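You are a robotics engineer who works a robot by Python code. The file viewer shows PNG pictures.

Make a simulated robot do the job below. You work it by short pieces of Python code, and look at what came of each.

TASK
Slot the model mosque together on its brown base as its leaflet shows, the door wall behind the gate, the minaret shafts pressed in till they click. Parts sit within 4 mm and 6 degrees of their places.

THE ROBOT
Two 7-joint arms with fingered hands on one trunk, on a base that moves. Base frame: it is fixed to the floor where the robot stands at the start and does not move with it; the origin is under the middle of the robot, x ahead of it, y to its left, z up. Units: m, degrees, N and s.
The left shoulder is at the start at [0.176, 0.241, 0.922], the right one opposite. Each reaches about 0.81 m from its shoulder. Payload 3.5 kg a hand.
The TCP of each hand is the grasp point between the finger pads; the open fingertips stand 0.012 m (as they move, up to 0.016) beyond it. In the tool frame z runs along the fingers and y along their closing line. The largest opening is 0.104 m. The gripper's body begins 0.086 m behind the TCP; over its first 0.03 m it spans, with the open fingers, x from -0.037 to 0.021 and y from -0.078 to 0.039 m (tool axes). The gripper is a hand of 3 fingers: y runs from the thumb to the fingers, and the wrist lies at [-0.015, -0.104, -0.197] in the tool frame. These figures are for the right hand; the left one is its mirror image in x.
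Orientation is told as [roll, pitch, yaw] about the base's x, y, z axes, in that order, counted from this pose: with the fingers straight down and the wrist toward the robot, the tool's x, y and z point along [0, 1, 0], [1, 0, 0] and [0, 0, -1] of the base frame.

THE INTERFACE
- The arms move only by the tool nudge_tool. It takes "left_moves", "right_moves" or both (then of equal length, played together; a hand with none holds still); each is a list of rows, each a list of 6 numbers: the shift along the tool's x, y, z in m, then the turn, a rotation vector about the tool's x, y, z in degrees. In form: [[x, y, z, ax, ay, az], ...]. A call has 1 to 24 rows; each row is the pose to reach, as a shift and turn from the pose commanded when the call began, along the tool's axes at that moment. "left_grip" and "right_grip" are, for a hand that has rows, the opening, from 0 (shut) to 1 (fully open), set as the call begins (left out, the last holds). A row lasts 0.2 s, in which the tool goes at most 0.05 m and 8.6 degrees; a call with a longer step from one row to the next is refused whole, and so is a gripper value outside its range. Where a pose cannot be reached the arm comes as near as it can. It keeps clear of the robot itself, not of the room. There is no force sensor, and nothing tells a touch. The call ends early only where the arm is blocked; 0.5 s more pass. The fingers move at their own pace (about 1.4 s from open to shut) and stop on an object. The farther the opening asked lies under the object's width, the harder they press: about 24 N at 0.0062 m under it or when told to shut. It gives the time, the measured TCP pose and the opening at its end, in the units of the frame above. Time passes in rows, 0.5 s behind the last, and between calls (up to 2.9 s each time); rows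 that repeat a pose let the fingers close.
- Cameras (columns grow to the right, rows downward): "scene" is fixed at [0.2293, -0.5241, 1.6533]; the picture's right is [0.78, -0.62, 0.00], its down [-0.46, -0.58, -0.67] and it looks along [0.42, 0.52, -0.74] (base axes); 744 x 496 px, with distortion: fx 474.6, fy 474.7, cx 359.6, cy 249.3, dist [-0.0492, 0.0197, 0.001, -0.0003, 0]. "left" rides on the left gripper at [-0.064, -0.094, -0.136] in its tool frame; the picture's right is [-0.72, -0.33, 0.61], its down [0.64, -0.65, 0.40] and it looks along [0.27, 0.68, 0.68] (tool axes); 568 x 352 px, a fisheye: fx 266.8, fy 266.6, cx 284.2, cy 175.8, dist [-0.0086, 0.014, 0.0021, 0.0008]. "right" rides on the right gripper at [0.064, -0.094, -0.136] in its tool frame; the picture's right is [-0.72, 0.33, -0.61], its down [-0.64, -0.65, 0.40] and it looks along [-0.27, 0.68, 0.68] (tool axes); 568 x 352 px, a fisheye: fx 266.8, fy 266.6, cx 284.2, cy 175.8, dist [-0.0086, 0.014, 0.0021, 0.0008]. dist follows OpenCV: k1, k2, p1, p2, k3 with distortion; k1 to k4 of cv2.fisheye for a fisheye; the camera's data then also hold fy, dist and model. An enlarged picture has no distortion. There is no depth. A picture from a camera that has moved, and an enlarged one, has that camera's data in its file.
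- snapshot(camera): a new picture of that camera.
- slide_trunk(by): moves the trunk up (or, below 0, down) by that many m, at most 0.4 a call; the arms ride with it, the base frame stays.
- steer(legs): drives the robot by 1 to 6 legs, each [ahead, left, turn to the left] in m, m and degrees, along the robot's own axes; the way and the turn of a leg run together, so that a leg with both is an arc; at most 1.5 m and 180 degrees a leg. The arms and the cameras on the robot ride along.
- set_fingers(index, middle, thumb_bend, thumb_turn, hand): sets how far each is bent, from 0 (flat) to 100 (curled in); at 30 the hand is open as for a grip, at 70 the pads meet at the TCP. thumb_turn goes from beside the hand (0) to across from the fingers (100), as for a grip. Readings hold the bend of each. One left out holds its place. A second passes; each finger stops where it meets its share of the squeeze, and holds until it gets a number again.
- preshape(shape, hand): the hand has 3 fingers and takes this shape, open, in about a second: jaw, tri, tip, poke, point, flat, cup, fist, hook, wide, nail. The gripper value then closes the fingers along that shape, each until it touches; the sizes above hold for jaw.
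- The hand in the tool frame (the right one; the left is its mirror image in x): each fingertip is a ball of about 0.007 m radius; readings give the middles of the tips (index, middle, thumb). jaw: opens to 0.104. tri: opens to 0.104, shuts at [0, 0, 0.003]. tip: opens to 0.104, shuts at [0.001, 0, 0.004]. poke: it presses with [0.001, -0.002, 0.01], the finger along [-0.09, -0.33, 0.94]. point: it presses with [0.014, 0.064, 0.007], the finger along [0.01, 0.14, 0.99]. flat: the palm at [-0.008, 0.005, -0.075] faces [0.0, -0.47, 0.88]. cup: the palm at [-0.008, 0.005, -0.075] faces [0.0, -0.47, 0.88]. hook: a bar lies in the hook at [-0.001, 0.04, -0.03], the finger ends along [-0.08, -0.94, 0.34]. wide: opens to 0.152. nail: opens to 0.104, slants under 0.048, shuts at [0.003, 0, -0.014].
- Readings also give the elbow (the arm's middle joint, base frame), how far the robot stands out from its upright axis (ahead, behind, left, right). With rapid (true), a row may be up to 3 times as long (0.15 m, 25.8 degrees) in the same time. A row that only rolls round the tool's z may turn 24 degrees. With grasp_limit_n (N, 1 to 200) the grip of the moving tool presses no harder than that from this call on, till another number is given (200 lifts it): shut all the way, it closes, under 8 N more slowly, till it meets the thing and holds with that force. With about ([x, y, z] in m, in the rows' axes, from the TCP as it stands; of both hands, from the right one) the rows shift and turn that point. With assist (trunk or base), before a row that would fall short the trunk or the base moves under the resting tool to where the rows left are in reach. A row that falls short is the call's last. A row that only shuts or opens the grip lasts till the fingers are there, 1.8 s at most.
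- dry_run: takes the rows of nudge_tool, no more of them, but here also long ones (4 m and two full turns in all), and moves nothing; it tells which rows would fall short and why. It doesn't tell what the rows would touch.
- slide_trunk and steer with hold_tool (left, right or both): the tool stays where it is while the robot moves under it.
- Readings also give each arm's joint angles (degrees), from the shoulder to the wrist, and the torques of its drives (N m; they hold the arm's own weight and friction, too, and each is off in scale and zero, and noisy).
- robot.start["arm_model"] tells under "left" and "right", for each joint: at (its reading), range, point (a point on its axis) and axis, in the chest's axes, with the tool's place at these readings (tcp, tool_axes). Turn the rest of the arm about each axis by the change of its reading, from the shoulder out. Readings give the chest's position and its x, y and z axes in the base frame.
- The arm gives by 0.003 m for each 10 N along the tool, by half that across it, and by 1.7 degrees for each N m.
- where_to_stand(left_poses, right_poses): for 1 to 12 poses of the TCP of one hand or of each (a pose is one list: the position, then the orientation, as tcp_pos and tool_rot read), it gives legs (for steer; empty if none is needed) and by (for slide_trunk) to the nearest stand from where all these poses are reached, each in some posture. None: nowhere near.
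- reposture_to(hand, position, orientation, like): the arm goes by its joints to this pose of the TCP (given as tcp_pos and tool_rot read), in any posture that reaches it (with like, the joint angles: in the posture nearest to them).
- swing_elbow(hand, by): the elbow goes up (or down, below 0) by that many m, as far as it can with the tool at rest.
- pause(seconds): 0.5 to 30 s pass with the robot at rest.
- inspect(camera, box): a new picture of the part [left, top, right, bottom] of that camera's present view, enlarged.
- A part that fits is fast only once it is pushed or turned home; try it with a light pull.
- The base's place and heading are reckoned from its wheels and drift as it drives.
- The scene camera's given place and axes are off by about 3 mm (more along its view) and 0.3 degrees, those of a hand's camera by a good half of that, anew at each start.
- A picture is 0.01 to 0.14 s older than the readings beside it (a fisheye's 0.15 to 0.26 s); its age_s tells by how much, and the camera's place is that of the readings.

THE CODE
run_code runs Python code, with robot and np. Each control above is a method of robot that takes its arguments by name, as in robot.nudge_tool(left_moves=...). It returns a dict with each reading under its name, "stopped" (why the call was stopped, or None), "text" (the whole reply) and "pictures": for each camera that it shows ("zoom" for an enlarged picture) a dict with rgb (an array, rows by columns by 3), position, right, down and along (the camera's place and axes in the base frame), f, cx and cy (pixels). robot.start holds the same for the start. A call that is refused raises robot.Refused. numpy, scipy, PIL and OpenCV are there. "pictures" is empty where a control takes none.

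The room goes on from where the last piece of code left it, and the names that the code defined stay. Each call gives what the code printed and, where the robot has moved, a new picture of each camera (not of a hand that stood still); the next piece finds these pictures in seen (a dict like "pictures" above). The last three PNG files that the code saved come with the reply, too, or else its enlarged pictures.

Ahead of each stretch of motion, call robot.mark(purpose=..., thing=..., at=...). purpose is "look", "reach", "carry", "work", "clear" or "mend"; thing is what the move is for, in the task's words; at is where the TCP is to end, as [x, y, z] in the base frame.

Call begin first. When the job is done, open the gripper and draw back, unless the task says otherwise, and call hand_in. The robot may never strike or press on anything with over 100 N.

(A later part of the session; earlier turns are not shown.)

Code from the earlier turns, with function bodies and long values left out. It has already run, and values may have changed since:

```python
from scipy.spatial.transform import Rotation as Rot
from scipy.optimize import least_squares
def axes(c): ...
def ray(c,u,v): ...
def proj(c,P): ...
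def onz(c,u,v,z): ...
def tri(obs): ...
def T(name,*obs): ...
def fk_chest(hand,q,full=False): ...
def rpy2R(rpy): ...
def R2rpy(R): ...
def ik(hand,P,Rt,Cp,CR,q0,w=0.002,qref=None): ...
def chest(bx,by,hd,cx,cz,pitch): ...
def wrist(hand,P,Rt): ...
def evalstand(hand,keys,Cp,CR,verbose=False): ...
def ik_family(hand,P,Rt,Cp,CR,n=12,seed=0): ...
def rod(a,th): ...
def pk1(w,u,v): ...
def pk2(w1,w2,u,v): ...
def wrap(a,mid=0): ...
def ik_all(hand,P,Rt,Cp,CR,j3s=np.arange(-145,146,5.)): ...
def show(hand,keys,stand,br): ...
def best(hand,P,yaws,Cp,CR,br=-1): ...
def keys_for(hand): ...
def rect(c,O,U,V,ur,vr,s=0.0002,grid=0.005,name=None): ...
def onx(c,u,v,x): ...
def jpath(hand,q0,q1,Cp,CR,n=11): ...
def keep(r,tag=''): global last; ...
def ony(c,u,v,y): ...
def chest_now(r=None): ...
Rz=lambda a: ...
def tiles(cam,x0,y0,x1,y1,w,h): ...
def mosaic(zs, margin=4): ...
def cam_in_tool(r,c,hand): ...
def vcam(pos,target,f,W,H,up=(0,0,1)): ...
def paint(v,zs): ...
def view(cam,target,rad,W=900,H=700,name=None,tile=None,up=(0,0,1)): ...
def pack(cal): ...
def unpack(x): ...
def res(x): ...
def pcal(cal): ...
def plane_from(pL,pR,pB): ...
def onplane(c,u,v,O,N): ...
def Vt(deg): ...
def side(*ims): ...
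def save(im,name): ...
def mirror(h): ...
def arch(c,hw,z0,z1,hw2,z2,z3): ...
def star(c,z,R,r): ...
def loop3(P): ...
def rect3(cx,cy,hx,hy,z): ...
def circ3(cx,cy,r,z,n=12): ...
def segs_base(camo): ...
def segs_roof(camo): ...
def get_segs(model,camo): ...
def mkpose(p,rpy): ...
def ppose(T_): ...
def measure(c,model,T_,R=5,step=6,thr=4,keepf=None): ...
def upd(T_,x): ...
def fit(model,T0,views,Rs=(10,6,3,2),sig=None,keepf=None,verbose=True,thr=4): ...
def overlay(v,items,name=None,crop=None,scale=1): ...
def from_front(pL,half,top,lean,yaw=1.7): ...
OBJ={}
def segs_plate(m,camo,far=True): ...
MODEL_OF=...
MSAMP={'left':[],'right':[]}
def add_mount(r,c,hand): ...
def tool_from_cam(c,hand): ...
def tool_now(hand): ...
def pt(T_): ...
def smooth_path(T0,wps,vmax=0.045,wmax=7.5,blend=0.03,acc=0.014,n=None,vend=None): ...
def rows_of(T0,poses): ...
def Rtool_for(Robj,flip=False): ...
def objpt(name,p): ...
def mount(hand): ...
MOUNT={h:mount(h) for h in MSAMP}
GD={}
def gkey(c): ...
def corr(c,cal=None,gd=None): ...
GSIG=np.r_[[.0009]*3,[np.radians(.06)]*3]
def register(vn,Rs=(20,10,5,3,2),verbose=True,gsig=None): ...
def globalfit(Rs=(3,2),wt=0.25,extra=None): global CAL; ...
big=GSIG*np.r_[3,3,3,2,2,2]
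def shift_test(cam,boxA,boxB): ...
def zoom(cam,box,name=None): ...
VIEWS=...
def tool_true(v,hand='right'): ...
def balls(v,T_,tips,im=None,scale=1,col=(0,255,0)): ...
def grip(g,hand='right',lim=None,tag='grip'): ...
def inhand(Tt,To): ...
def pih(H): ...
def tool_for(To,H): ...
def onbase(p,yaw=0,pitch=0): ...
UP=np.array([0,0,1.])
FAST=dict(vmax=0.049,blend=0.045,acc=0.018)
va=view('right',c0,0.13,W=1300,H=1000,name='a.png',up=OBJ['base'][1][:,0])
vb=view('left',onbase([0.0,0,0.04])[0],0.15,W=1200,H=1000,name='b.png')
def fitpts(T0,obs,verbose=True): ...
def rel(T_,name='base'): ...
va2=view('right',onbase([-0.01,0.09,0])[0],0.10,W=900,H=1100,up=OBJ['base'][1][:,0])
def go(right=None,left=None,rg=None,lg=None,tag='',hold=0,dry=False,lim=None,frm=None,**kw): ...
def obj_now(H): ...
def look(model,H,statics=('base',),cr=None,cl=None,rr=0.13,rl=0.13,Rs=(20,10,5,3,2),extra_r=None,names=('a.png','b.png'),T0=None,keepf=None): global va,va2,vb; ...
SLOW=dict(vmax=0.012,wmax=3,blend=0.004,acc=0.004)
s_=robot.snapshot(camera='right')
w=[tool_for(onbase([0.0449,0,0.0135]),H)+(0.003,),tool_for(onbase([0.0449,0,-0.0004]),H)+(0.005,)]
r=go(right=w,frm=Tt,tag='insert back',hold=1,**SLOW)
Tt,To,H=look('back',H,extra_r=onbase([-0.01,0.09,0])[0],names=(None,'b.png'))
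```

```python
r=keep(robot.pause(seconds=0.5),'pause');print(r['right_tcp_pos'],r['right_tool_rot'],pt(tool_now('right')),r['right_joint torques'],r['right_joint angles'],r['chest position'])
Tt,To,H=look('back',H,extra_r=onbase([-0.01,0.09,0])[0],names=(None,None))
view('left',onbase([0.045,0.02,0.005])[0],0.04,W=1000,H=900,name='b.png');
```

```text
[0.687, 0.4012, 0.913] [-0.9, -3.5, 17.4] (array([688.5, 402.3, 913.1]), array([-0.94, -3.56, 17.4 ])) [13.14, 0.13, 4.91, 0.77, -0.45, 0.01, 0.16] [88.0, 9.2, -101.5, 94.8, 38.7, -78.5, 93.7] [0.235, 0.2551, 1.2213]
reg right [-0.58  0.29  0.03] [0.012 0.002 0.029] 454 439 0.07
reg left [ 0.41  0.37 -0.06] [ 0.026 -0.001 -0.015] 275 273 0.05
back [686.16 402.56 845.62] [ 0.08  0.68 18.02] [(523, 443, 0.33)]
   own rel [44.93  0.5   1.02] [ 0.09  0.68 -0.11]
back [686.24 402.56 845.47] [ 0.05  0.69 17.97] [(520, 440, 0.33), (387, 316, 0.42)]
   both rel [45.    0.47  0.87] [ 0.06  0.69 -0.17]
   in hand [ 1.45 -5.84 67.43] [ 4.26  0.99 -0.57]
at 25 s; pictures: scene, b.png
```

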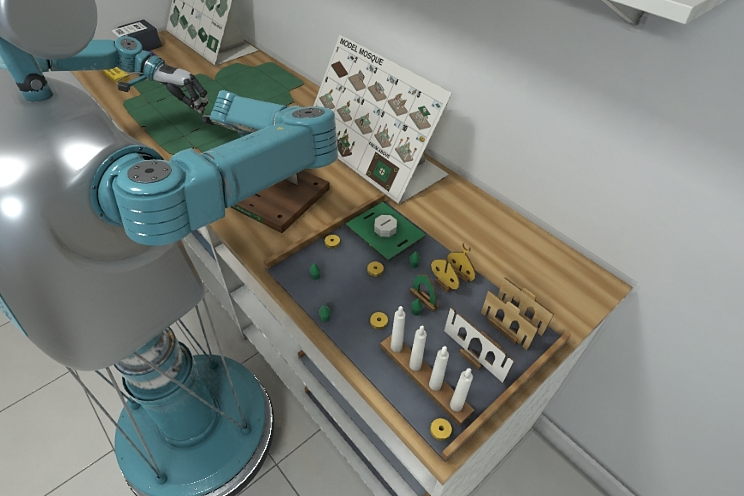

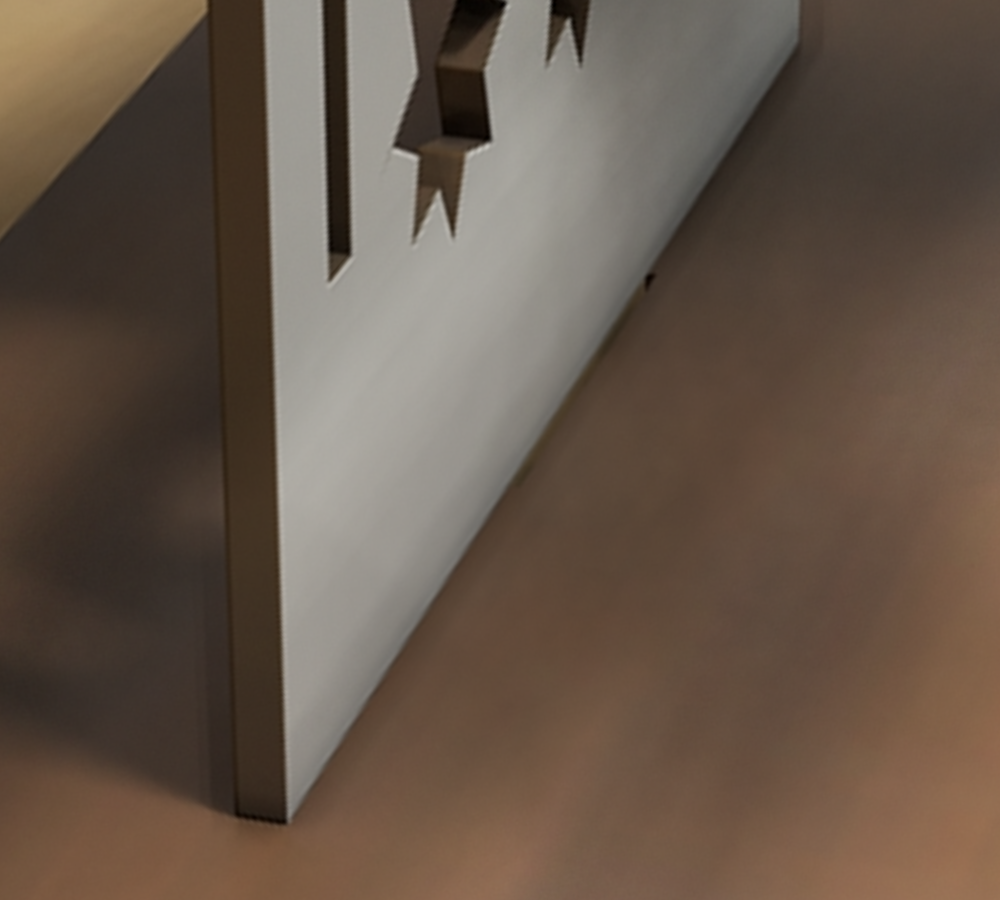

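```python
Xb=OBJ['base'][1][:,0];Yb=OBJ['base'][1][:,1]
w=[(Tt[0]-UP*0.0014-Xb*0.0007-Yb*0.0003,Tt[1])]
robot.mark(purpose='work',thing='star wall (back wall)',at=[float(x) for x in w[-1][0]])
r=go(right=w,frm=Tt,tag='seat back',hold=0,vmax=0.002,acc=0.004)
robot.mark(purpose='clear',thing='star wall (back wall)',at=[float(x) for x in w[-1][0]+UP*0.06])
r=grip(0.18)
Tt,To,H=look('back',H,extra_r=onbase([-0.01,0.09,0])[0],names=(None,'b.png'))
```

```text
right t 25.8 rows 1 at [686.7 402.  911.6] [-0.91 -3.69 17.45] err [-1.2  0.2 -0.1] [ 0.07 -0.11  0.05] w 0.0001 q [87.9, 9.3, -101.6, 95.1, 38.5, -78.6, 93.8] tq [11.82, 0.4, 4.19, 1.11, -0.21, -0.14, 0.13]
t 27.2 w 0.0169 [63.0, 63.0, 64.0, 100.0] [[0.0055, 0.0159, 0.0041], [-0.011, 0.0157, 0.0036], [0.0001, -0.0171, 0.0029]] [0.6871, 0.402, 0.9096] [-1.0, -3.6, 17.4]
reg right [-0.91  0.58  1.17] [0.051 0.01  0.038] 438 434 0.08
reg left [0.42 0.33 0.02] [ 0.017  0.023 -0.028] 271 266 0.08
back [685.99 402.44 845.78] [ 0.1   1.62 18.15] [(464, 406, 0.33)]
   own rel [44.73  0.43  1.18] [0.1  1.62 0.01]
back [686.11 402.4  845.59] [-0.01  1.66 18.03] [(460, 401, 0.43), (410, 323, 0.41)]
   both rel [44.83  0.36  0.99] [-0.01  1.66 -0.1 ]
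   in hand [ 2.07 -4.92 65.16] [ 5.23  0.98 -0.66]
at 27 s; pictures: scene, right, b.png
```

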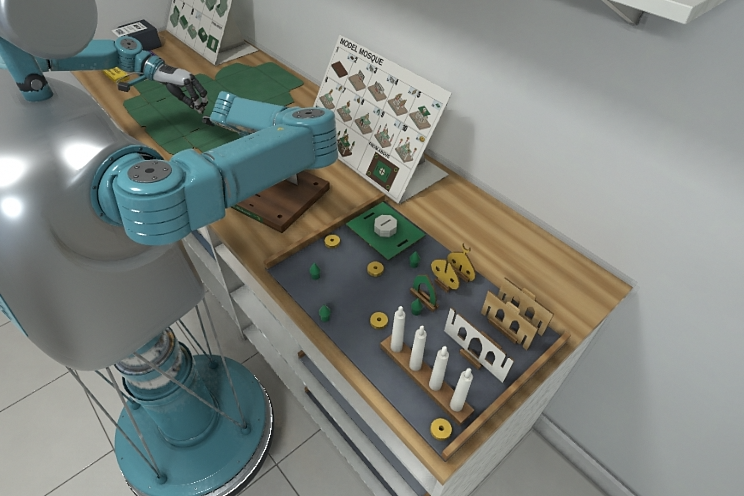

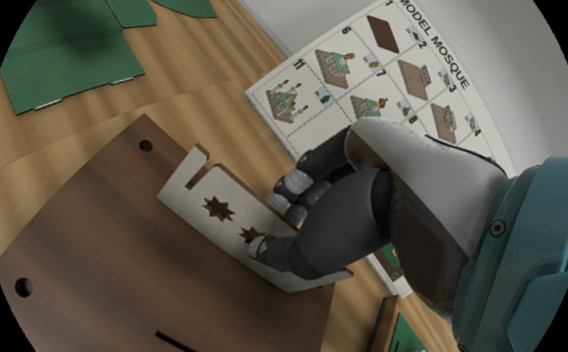

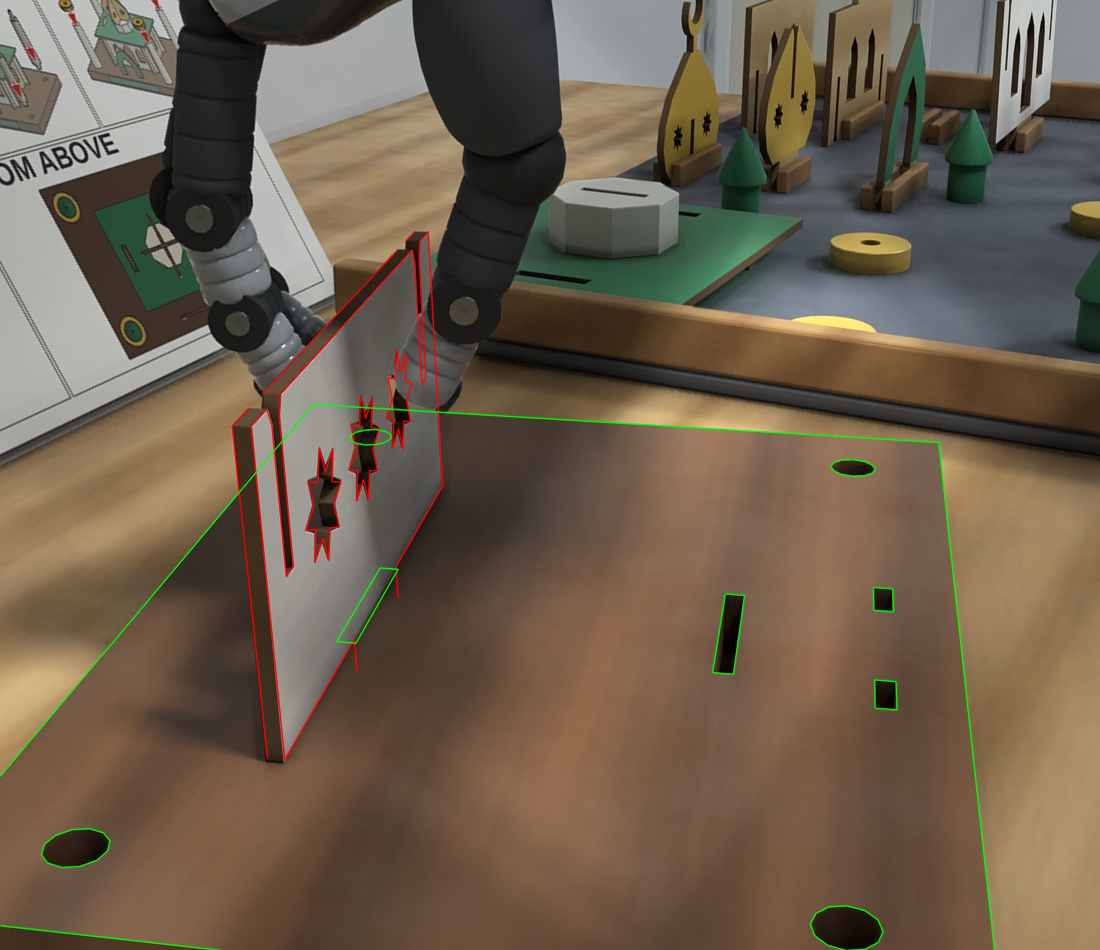

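```python
_old=dict(GD);_ok=gkey
def gkey(c):
    if c['cam']=='scene': return None
    if 'reading' in c: return (c['cam'],c['reading']['clock'])
    return (c['cam'],)+tuple(np.round(c['position'],4).tolist())
for v_ in [v for v,ns in VIEWS]+[va,va2,vb]:
    k=_ok(v_)
    if k in _old: GD[gkey(v_)]=_old[k]
OBJ['backP']=To;MODEL_OF['backP']='back'
VIEWS+=[(va,['base']),(va2,['base']),(vb,['base'])]
Tn=tool_now('right')
G=objpt('door',[0,0,0.075-0.0065]);RG=rpy2R([0,-0.5,1.56])
w=[(Tn[0]+UP*0.065,Tn[1]),(G+UP*0.065,RG),(G,RG,0.02)]
robot.mark(purpose='reach',thing='door wall',at=[float(x) for x in G])
r=go(right=w,tag='reach door',hold=1,vmax=0.049,blend=0.035,acc=0.02)
```

```text
right t 32.0 rows 21 at [ 691.6 -298.3  913.3] [-0.   -0.38  1.35] err [-2.5 -0.6  1.5] [-0.01  0.12 -0.21] w 0.017 q [97.0, 109.1, -109.9, 91.2, 94.1, -33.2, -7.2] tq [2.41, 0.6, 5.76, 0.07, 0.13, 0.54, 0.11]
at 32 s; pictures: scene, right
```

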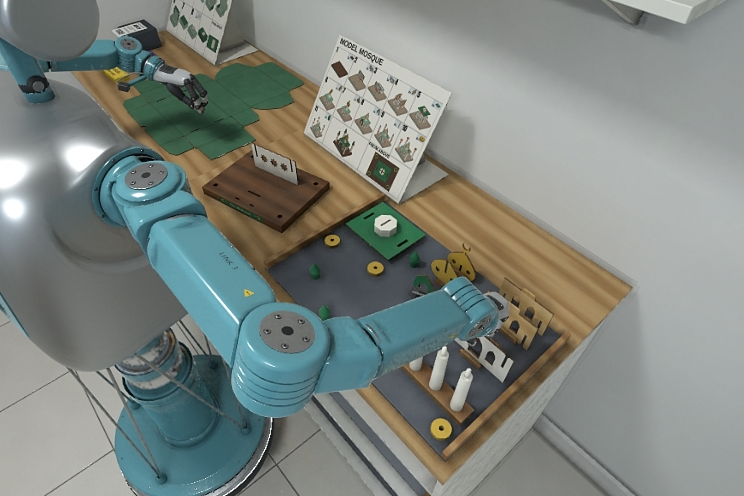

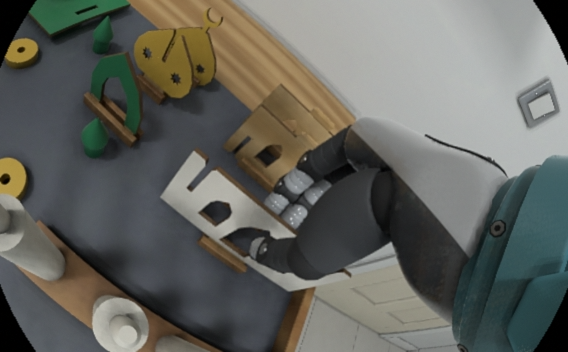

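```python
v=view('right',G+[-0.0,0.01,-0.03],0.105,W=1200,H=900,up=(1,0,0))
register([(v,['door','s1'])],gsig=big)
Tt=tool_true(v);print(pt(Tt),pih(inhand(Tt,OBJ['door'])),'ball plane offset',Tt[1].T@(G-Tt[0]))
save(balls(v,Tt,last['right_fingertips'],overlay(v,[('door',OBJ['door'])])),'a.png')
vb=view('left',onbase([0,0,0.04])[0],0.13,W=1100,H=950);register([(vb,['base'])],gsig=big)
vs=view('scene',onbase([0,0,0.02])[0],0.19,W=950,H=700)
for vv in ([vb],[vs],[vb,vs]):
    To=fit('back',OBJ['backP'],vv,Rs=(8,5,3,2));print(ppose(rel(To)))
fit('base',OBJ['base'],[vs],Rs=(4,3,2))
OBJ['backP']=To
overlay(vs,[('back',To),('base',OBJ['base'],(0,255,0))],'b.png');
```

```text
reg right [-0.17  0.7  -0.09] [ 0.    -0.026  0.098] 536 441 0.46
(array([ 691.5, -297.5,  913.2]), array([-0.  , -0.4 ,  1.44])) (array([-0.38, -0.78, 69.9 ]), array([ 2.72, -0.  , -0.12])) ball plane offset [-0.0004  0.0025  0.0015]
reg left [ 0.41  0.25 -0.  ] [ 0.049  0.01  -0.021] 282 274 0.06
back [683.99 406.05 847.03] [ 0.23  0.03 18.23] [(455, 421, 0.21)]
(array([43.95,  4.49,  2.43]), array([0.24, 0.03, 0.1 ]))
back [683.39 396.68 850.  ] [-0.32  0.3  17.86] [(274, 241, 0.1)]
(array([40.47, -4.23,  5.4 ]), array([-0.31,  0.3 , -0.27]))
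back [686.08 402.54 845.51] [ 0.01  0.31 18.08] [(449, 395, 0.38), (273, 240, 0.35)]
(array([44.84,  0.5 ,  0.92]), array([ 0.02,  0.31, -0.06]))
base [643.88 388.67 844.07] [-0.02 -0.03 18.15] [(367, 352, 0.07)]
at 32 s; pictures: a.png, b.png
```

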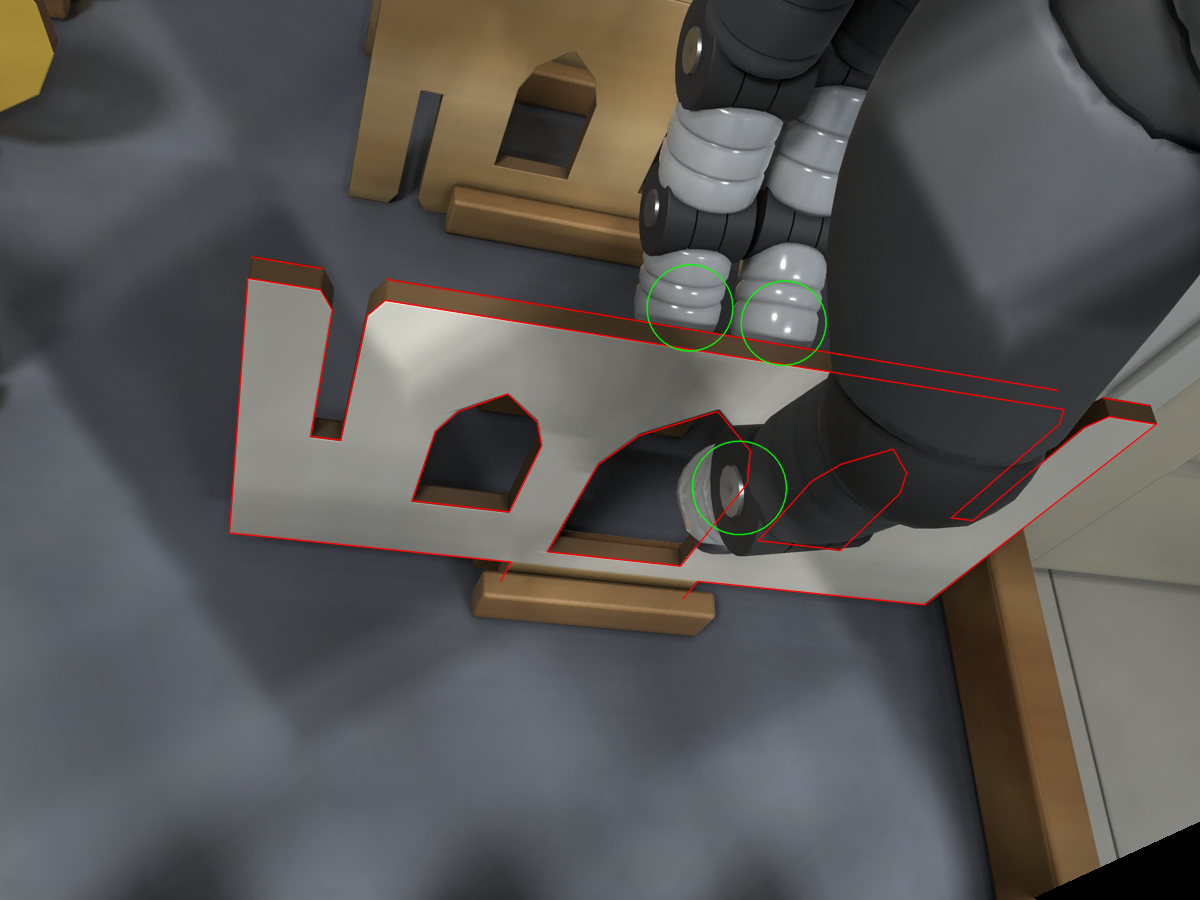

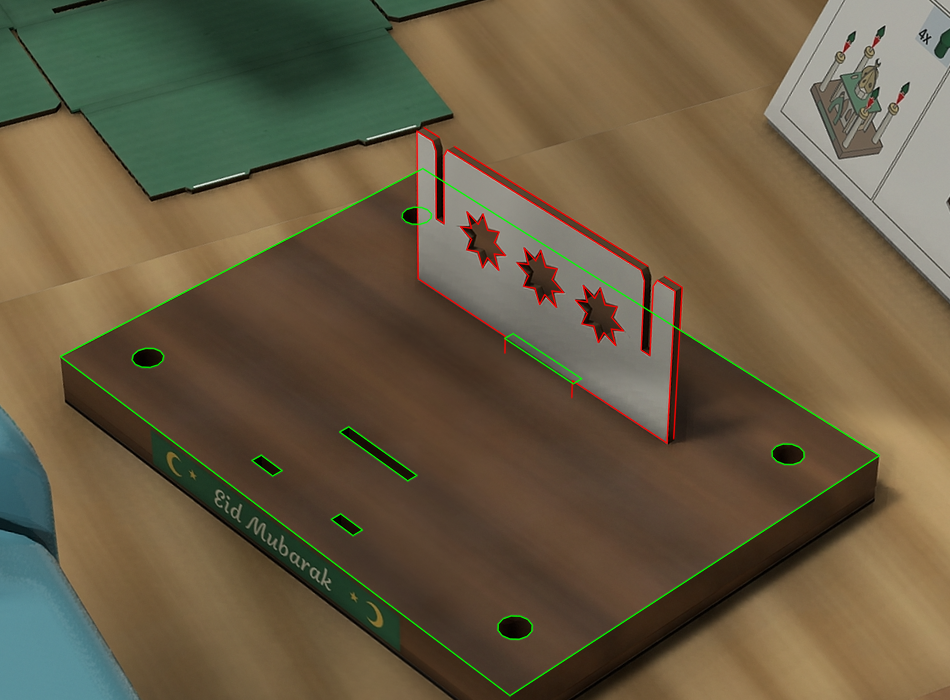

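```python
DR=[]   # (accumulated commanded motion since DR began, measured pose, weight)
ACC=[np.zeros(3),np.eye(3)]
def dr_add(r,w=1.0):
    c=robot.snapshot(camera='right')['pictures']['right'];Tn=tool_from_cam(c,'right')
    DR.append(((ACC[0].copy(),ACC[1].copy()),((Tn[0]+np.array(r['right_tcp_pos']))/2,Tn[1]),w))
def cmd_now(k=12):
    D=DR[-k:];A,Mm,_=D[-1];R0_=Mm[1]@A[1].T;P0=Mm[0]-R0_@A[0]
    def f(x):
        Rr=Rot.from_rotvec(x[3:]).as_matrix()@R0_;Pp=P0+x[:3]
        return np.concatenate([np.r_[(Pp+Rr@a[0]-m[0])/0.001,Rot.from_matrix(Rr@a[1]@m[1].T).as_rotvec()/np.radians(0.2)]*w for a,m,w in D])
    x=least_squares(f,np.zeros(6),x_scale=0.001,loss='soft_l1').x;Rr=Rot.from_rotvec(x[3:]).as_matrix()@R0_
    return P0+x[:3]+Rr@ACC[0],Rr@ACC[1]
def go(right=None,left=None,rg=None,lg=None,tag='',hold=0,dry=False,lim=None,frm=None,contact=False,**kw):
    Tm={h:tool_now(h) for h,w in (('right',right),('left',left)) if w is not None};W={'right':right,'left':left};T0=dict(Tm)
    if right is not None: T0['right']=frm if frm is not None else (cmd_now() if len(DR)>1 else Tm['right'])
    n=max(len(smooth_path(T0[h],W[h],**kw)) for h in T0);args={}
    if n+hold>24: print('too many rows',n);return None
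    for h in T0:
        p=smooth_path(T0[h],W[h],n=n,**kw);args[h+'_moves']=rows_of(T0[h],p+[p[-1]]*hold)
    d=robot.dry_run(**args)
    if dry or not d['text'].startswith('every row is in reach'):
        print('rows',n,d['text']);return None
    if rg is not None: args['right_grip']=float(rg)
    if lg is not None: args['left_grip']=float(lg)
    if lim is not None: args['grasp_limit_n']=lim
    r=keep(robot.nudge_tool(**args),tag)
    if right is not None:
        row=np.array(args['right_moves'][-1]);ACC[0]=ACC[0]+ACC[1]@row[:3];ACC[1]=ACC[1]@Rot.from_rotvec(np.radians(row[3:])).as_matrix()
        if r.get('stopped'): DR.clear()
        dr_add(r,0.1 if contact else 1.0)
    for h in T0:
        c=robot.snapshot(camera=h)['pictures'][h];add_mount(r,c,h);Tn=tool_from_cam(c,h)
        if h=='right' and frm is not None: e=(Tn[0]+T0[h][0]-Tm[h][0],Tn[1]@Tm[h][1].T@T0[h][1])
        else: e=Tn
        print(h,'t',r['clock'],'rows',n,'at',*pt(Tn),'err',np.round((e[0]-W[h][-1][0])*1000,1),np.round(np.degrees(Rot.from_matrix(e[1]@W[h][-1][1].T).as_rotvec()),2),'w',r[h+'_width'],'q',r[h+'_joint angles'],'tq',r[h+'_joint torques'])
    return r
dr_add(last)
print([np.round(p*1000,1).tolist() for p,_ in MSAMP['right']],mount('right')[0],MOUNT['right'][0])
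robot.mark(purpose='reach',thing='door wall',at=[float(x) for x in G])
r=go(right=[(Tt[0]+Tt[1]@[0,0.0022,0.001],Tt[1])],frm=Tt,rg=0.0,hold=4,tag='grip door',vmax=0.004,acc=0.01)
print(r['right_fingertips'],r['right_bend'])
v=view('right',G+[-0.0,0.01,-0.03],0.105,W=1200,H=900,up=(1,0,0))
register([(v,['s1'])],gsig=GSIG)
Tb=fit('door',OBJ['door'],[v],Rs=(14,8,4,2));Tt=tool_true(v);H=inhand(Tt,Tb);print(pih(H))
```

```text
[[64.3, -95.7, -134.3], [62.7, -96.3, -136.2], [63.8, -96.0, -135.3], [63.8, -93.4, -135.8], [62.2, -96.4, -134.7], [62.6, -95.9, -134.6], [64.3, -94.3, -135.1], [63.1, -95.2, -135.1], [63.3, -94.1, -134.9]] [ 0.0634 -0.0953 -0.1351] [ 0.0636 -0.096  -0.1353]
right t 33.5 rows 1 at [ 693.  -299.   910.6] [ 0.09 -0.29  1.37] err [-0.8 -0.7 -1.7] [0.09 0.09 0.02] w 0.0 q [97.0, 108.7, -110.1, 90.8, 94.3, -32.9, -7.2] tq [2.1, 0.61, 5.75, 0.22, 0.12, 0.52, 0.1]
[[0.0048, 0.0061, 0.0043], [-0.012, 0.0062, 0.0028], [-0.0008, -0.0076, 0.0019]] [70.0, 70.0, 70.0, 100.0]
reg right [0.29 0.98 1.2 ] [ 0.004 -0.028  0.017] 139 110 0.4
door [ 690.53 -298.65  844.28] [-0.29  0.6   1.97] [(591, 519, 0.36)]
(array([-0.72, -3.2 , 67.57]), array([ 0.92, -0.38, -0.59]))
at 33 s; pictures: scene, right, 933_zoom.png, 934_zoom.png, 935_zoom.png
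```

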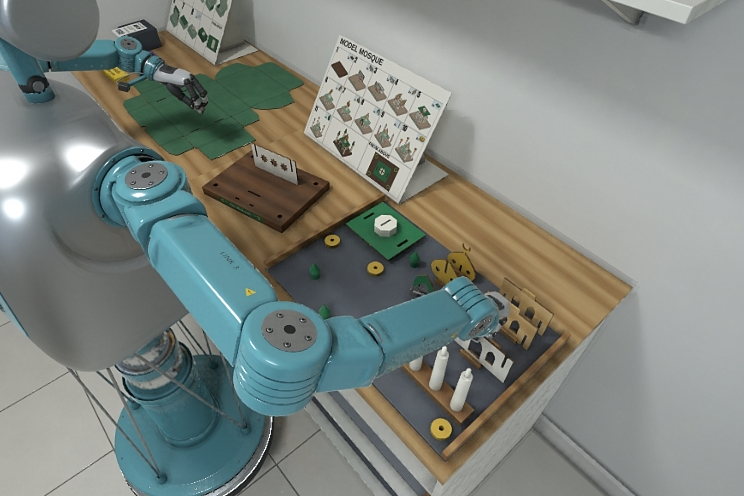

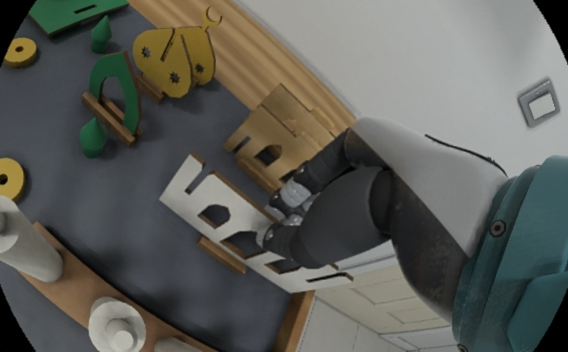

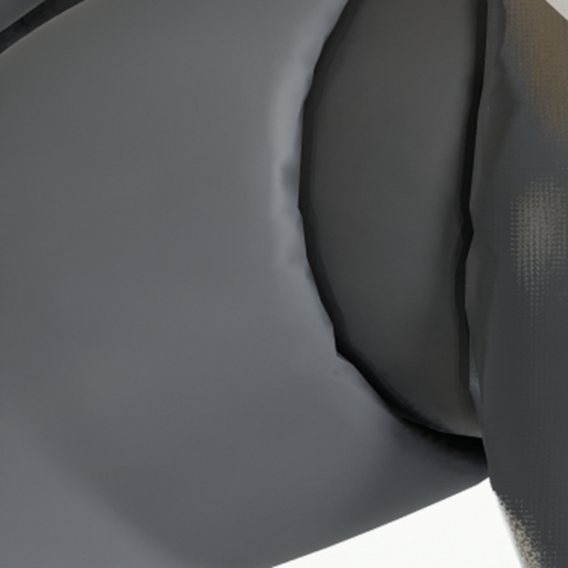

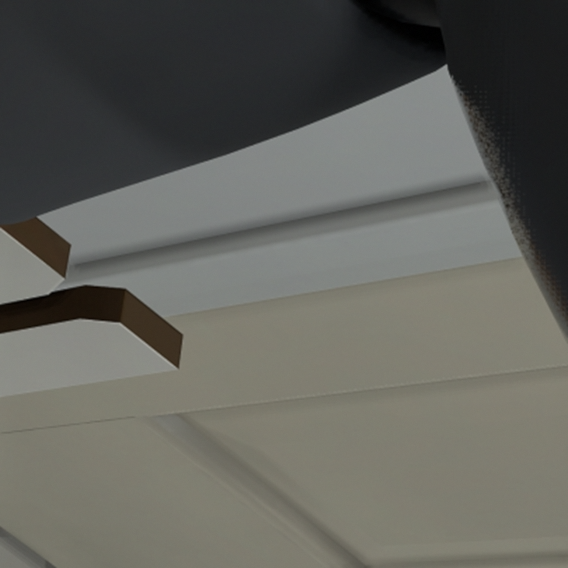

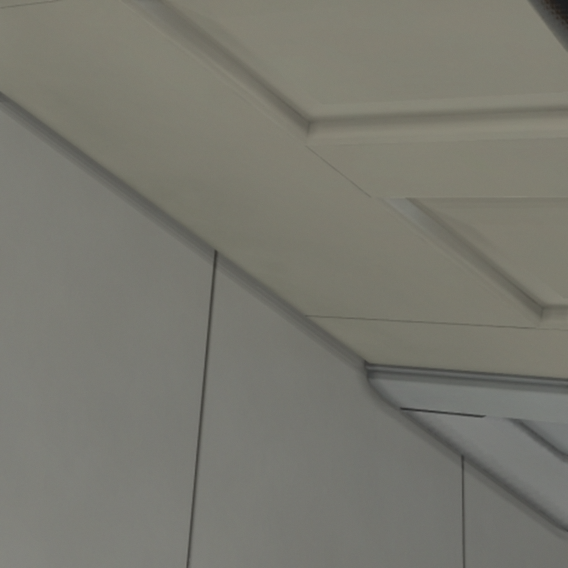

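```python
def pause(): return keep(robot.pause(seconds=0.5),'pause')
Tn=cmd_now()
Ph,Rh=tool_for(onbase([-0.045,0,0.020]),H)
w=[(Tn[0]+UP*0.025,Tn[1],0.018),(Tn[0]+UP*0.112,Tn[1]),([0.705,0.03,1.015],rpy2R([0,0,8])),(Ph+UP*0.045,Rh),(Ph,Rh,0.025)]
robot.mark(purpose='carry',thing='door wall',at=[float(x) for x in Ph-UP*0.019])
r=go(right=w,tag='carry door',hold=1,**FAST)
if r:
    pause()
    Tt,To,H=look('door',H,statics=('base','backP'),cr=onbase([-0.03,0.01,0.03])[0],extra_r=onbase([-0.01,0.09,0])[0],Rs=(30,20,10,5,3,2))
```

```text
right t 38.2 rows 21 at [603.7 376.6 930.5] [ 0.25 -1.07 17.74] err [ 0.9  1.6 -1.7] [-0.08 -0.19  0.2 ] w 0.0 q [87.2, 11.9, -98.7, 114.2, 39.7, -91.9, 102.4] tq [12.2, 0.1, 5.44, 1.6, -0.66, 0.01, 0.13]
reg right [-0.54 -0.11  0.76] [-0.039 -0.08   0.026] 1091 984 0.16
reg left [ 0.28  0.39 -0.12] [ 0.029 -0.017 -0.016] 606 554 0.19
door [598.49 375.63 863.89] [ 0.67  2.52 21.27] [(549, 509, 0.27)]
   own rel [-46.77   2.19  19.29] [0.68 2.52 3.14]
door [598.66 375.62 863.63] [ 0.64  2.53 21.24] [(552, 494, 0.31), (508, 399, 0.59)]
   both rel [-46.62   2.12  19.03] [0.65 2.52 3.11]
   in hand [ 0.48 -5.91 67.72] [ 3.67  0.39 -3.42]
at 39 s; pictures: scene, right, a.png, b.png
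```

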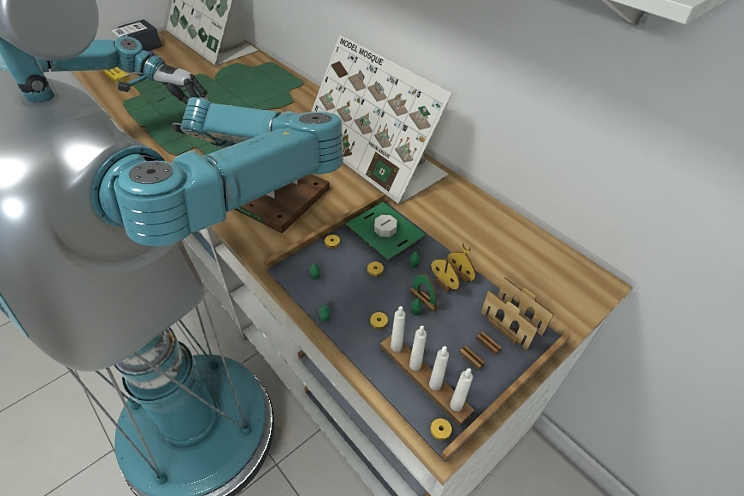

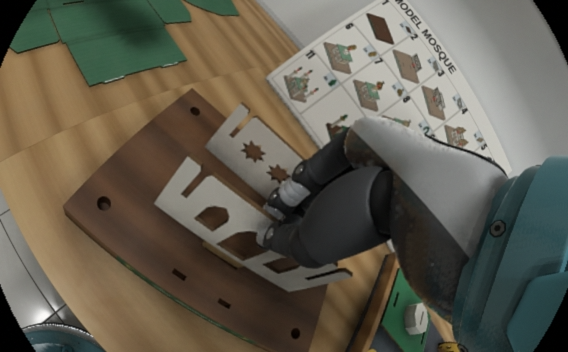

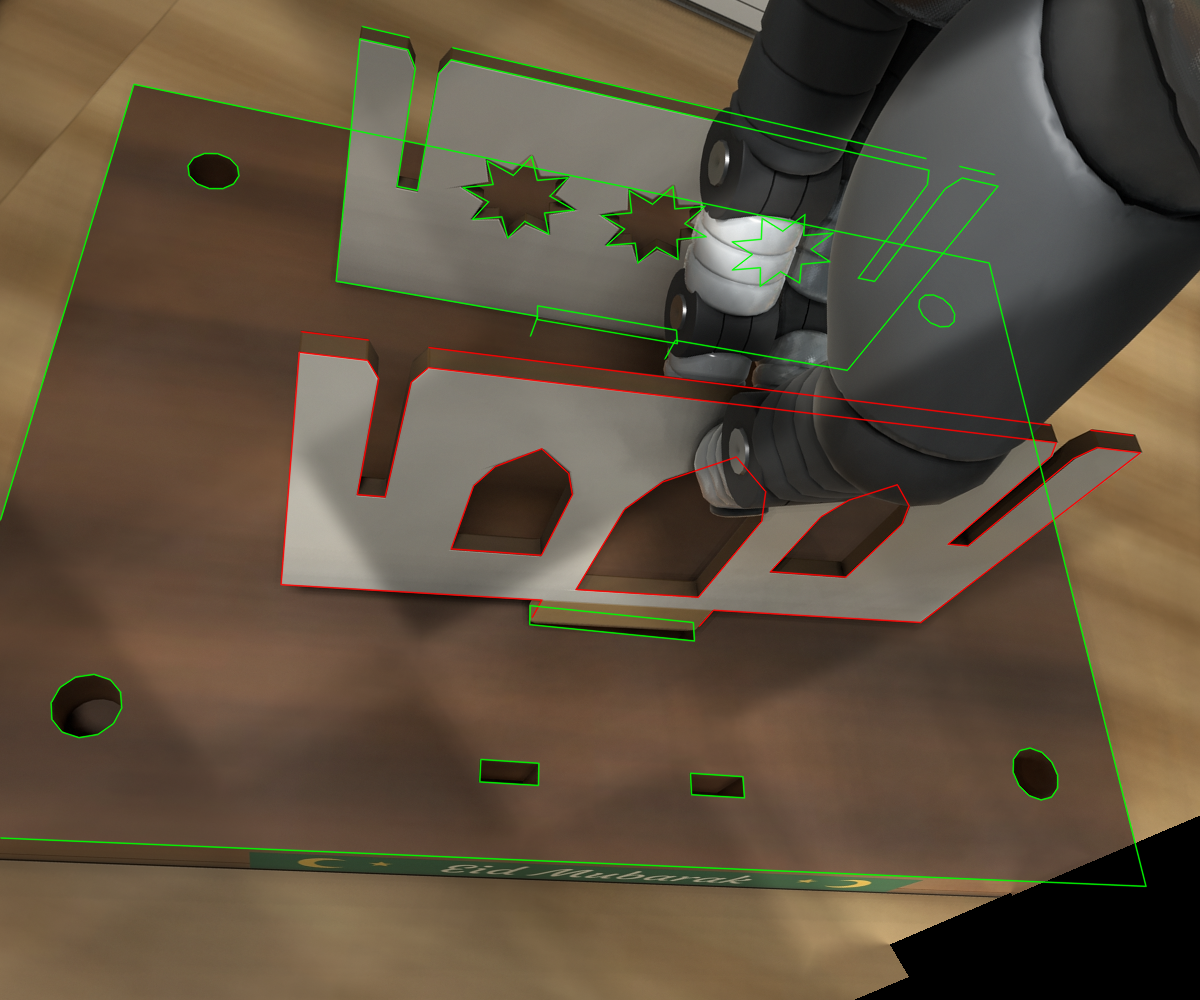

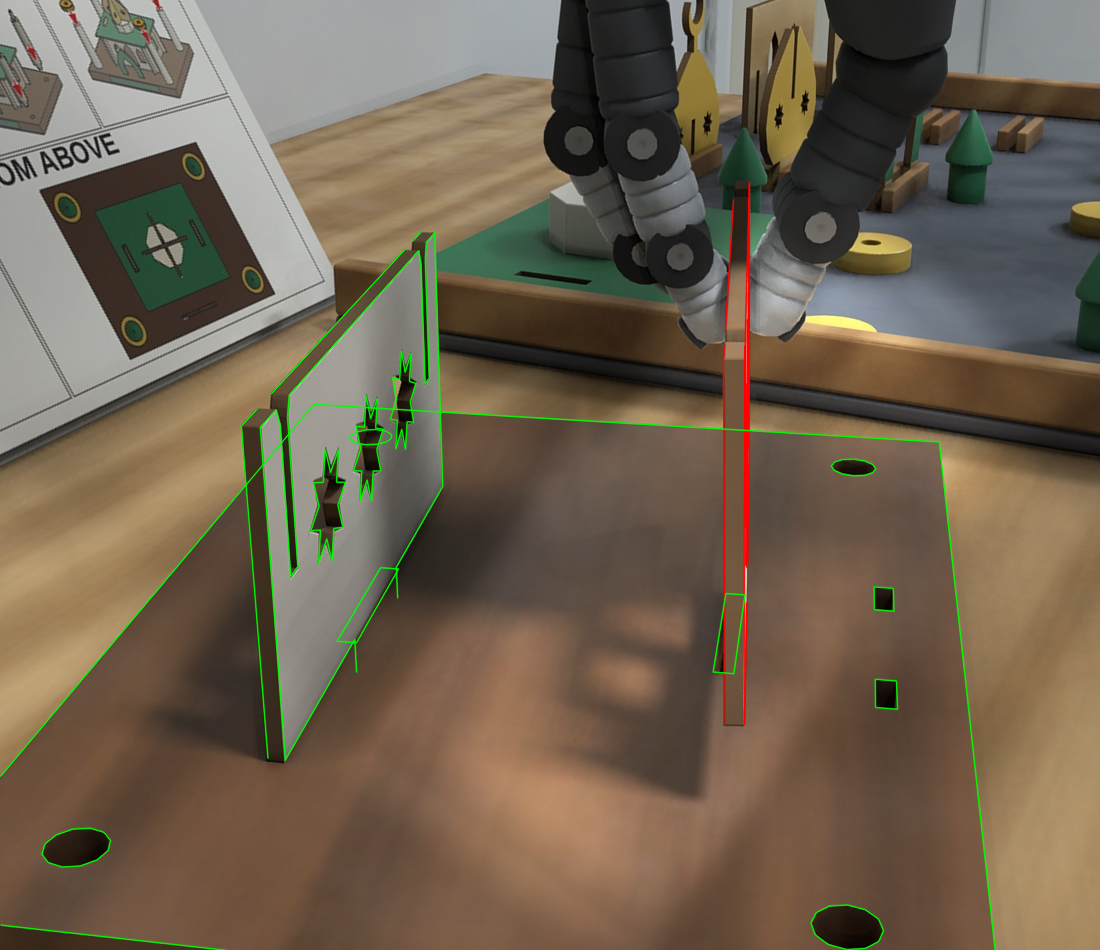

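```python
VIEWS+=[(va,['base']),(va2,['base']),(vb,['base'])]
w=[tool_for(onbase([-0.045,0,0.0175]),H)+(0.005,),tool_for(onbase([-0.045,0,0.010]),H)+(0.003,),tool_for(onbase([-0.045,0,0.0006]),H)+(0.005,)]
robot.mark(purpose='carry',thing='door wall',at=[float(x) for x in w[-1][0]])
r=go(right=w,frm=Tt,tag='insert door',hold=2,contact=True,vmax=0.006,wmax=2.5,blend=0.0015,acc=0.004)
Tt,To,H=look('door',H,statics=('base','backP'),cr=onbase([-0.03,0.01,0.03])[0],extra_r=onbase([-0.01,0.09,0])[0],names=(None,'b.png'))
```

```text
right t 40.7 rows 7 at [603.7 374.3 912.7] [-0.04 -3.45 14.57] err [ 1.  -0.2  0.5] [ 0.13  0.2  -0.11] w 0.0 q [85.5, 10.1, -101.9, 113.5, 35.5, -94.2, 107.5] tq [12.17, -0.06, 5.39, 1.56, -0.67, -0.11, 0.18]
reg right [-1.16  0.3   1.56] [-0.099 -0.148 -0.014] 1158 1033 0.22
reg left [ 0.37  0.35 -0.19] [ 0.031 -0.004 -0.016] 616 557 0.2
door [600.79 373.99 846.82] [-0.1   0.52 17.51] [(509, 479, 0.3)]
   own rel [-45.1   -0.08   2.22] [-0.1   0.52 -0.62]
door [600.86 374.06 846.94] [-0.05  0.35 17.55] [(509, 452, 0.37), (474, 441, 0.28)]
   both rel [-45.01  -0.04   2.34] [-0.04  0.35 -0.59]
   in hand [ 0.44 -6.27 67.43] [ 3.91  0.21 -2.99]
at 41 s; pictures: scene, right, b.png
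```

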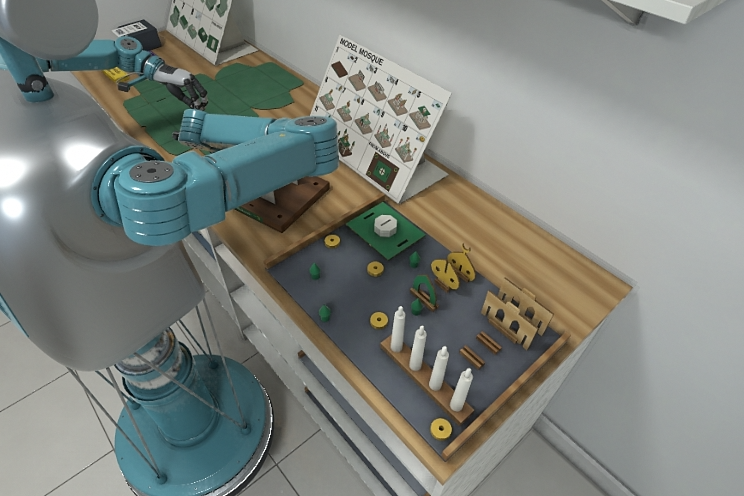

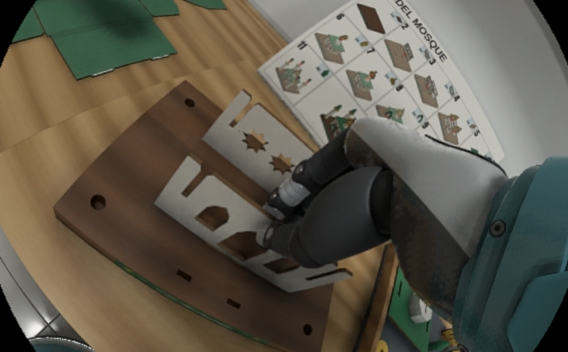

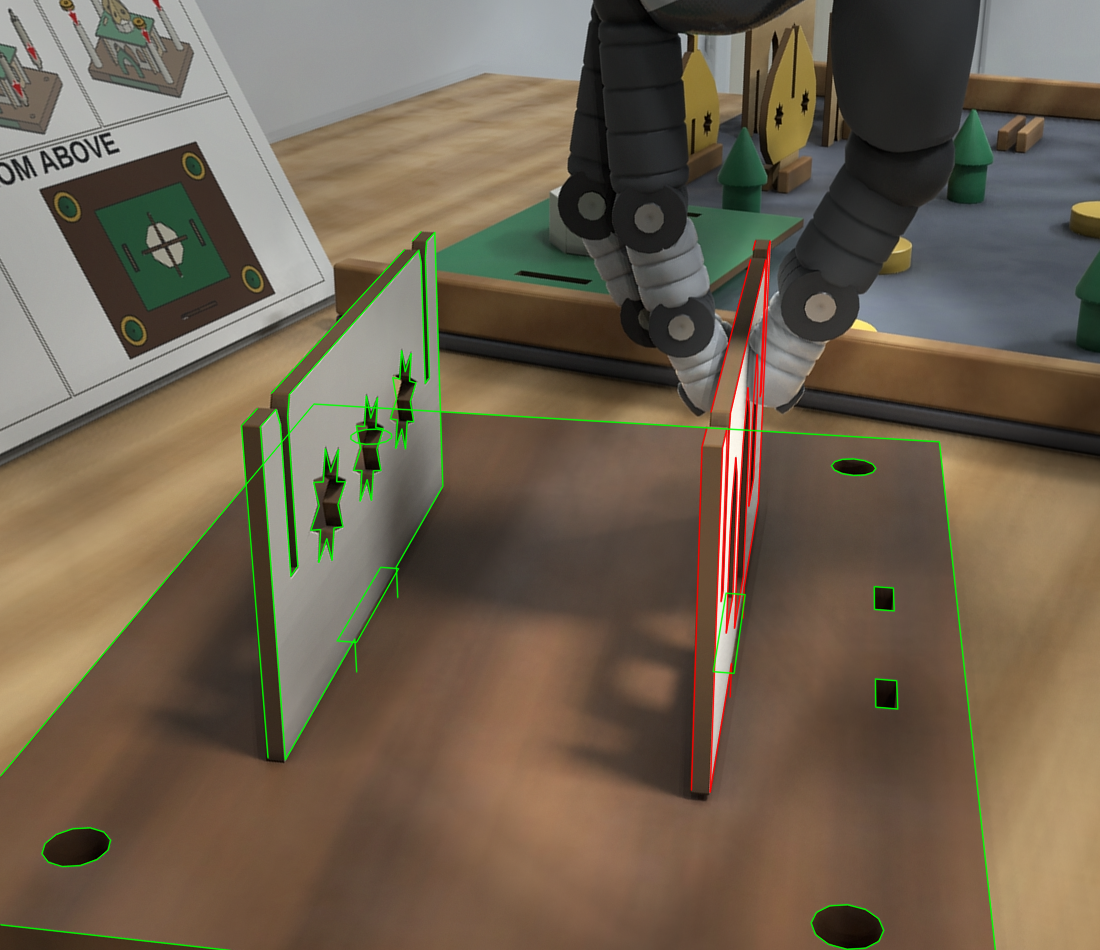

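```python
OBJ['doorP']=To;MODEL_OF['doorP']='door'
robot.mark(purpose='clear',thing='door wall',at=[float(x) for x in Tt[0]+UP*0.06])
r=grip(0.18);dr_add(r)
Tn=cmd_now();print(pt(Tn),pt(tool_now('right')))
G=objpt('s1',[0,0,0.0695]);RG=rpy2R([0,-1.5,1.0])
w=[(Tn[0]+UP*0.065,Tn[1]),([0.72,0.05,0.975],rpy2R([0,-2,8])),(G+UP*0.07,RG),(G,RG,0.02)]
robot.mark(purpose='reach',thing='side wall',at=[float(x) for x in G])
r=go(right=w,tag='reach s1',hold=0,vmax=0.049,blend=0.035,acc=0.02)
v=view('right',G+[-0.0,0.01,-0.03],0.105,W=1200,H=900,up=(1,0,0))
register([(v,['s1','s2'])],gsig=big)
Tt=tool_true(v);print(pt(Tt),pih(inhand(Tt,OBJ['s1'])),'offset',Tt[1].T@(G-Tt[0]))
save(balls(v,Tt,last['right_fingertips'],overlay(v,[('side',OBJ['s1'])])),'a.png')
def recheck(names,statics=('base',),cz=0.04,rad=0.13,scene=True,Rs=(8,5,3,2),show=True):
    global vb,vs
    vb=view('left',onbase([0,0,cz])[0],rad,W=1100,H=950);register([(vb,list(statics))],gsig=big)
    vv=[vb]
    if scene: vs=view('scene',onbase([0,0,cz])[0],0.19,W=950,H=800);vv.append(vs)
    for n in names:
        OBJ[n]=fit(MODEL_OF[n],OBJ[n],vv,Rs=Rs,verbose=False);print(n,*ppose(rel(OBJ[n])))
    if show: overlay(vv[-1],[(MODEL_OF[n],OBJ[n]) for n in names]+[('base',OBJ['base'],(0,255,0))],'b.png')
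recheck(['backP','doorP'])
```

```text
t 41.9 w 0.0187 [63.0, 63.0, 62.0, 100.0] [[0.0069, 0.0157, 0.0037], [-0.0097, 0.0158, 0.0036], [0.0003, -0.0167, 0.0028]] [0.6013, 0.3737, 0.9142] [0.0, -3.5, 14.5]
(array([602.2, 373.6, 913.4]), array([-0.15, -3.5 , 14.46])) (array([603.8, 374.3, 912.9]), array([-0.03, -3.46, 14.56]))
right t 46.7 rows 21 at [ 791.1 -295.8  898.6] [-0.19 -1.56  0.76] err [ 0.  -0.7 -0.4] [-0.19 -0.06 -0.24] w 0.019 q [79.8, 88.3, -98.7, 68.4, 109.2, -28.1, -14.6] tq [5.95, 4.28, 5.03, -0.68, 0.08, 0.47, 0.16]
reg right [0.96 1.88 0.02] [0.048 0.261 0.112] 286 198 0.45
(array([ 791.6, -293.7,  898.1]), array([-0.14, -1.3 ,  0.87])) (array([-1.32, -2.64, 68.55]), array([ 1.74,  0.15, -0.76])) offset [-0.0015 -0.0005 -0.0009]
reg left [ 0.39  0.37 -0.16] [ 0.012  0.004 -0.015] 276 267 0.06
backP [44.9   0.48  0.86] [ 0.05  0.29 -0.06]
doorP [-44.88   0.16   0.56] [-0.02  0.1   0.01]
at 47 s; pictures: scene, right, a.png, b.png
```

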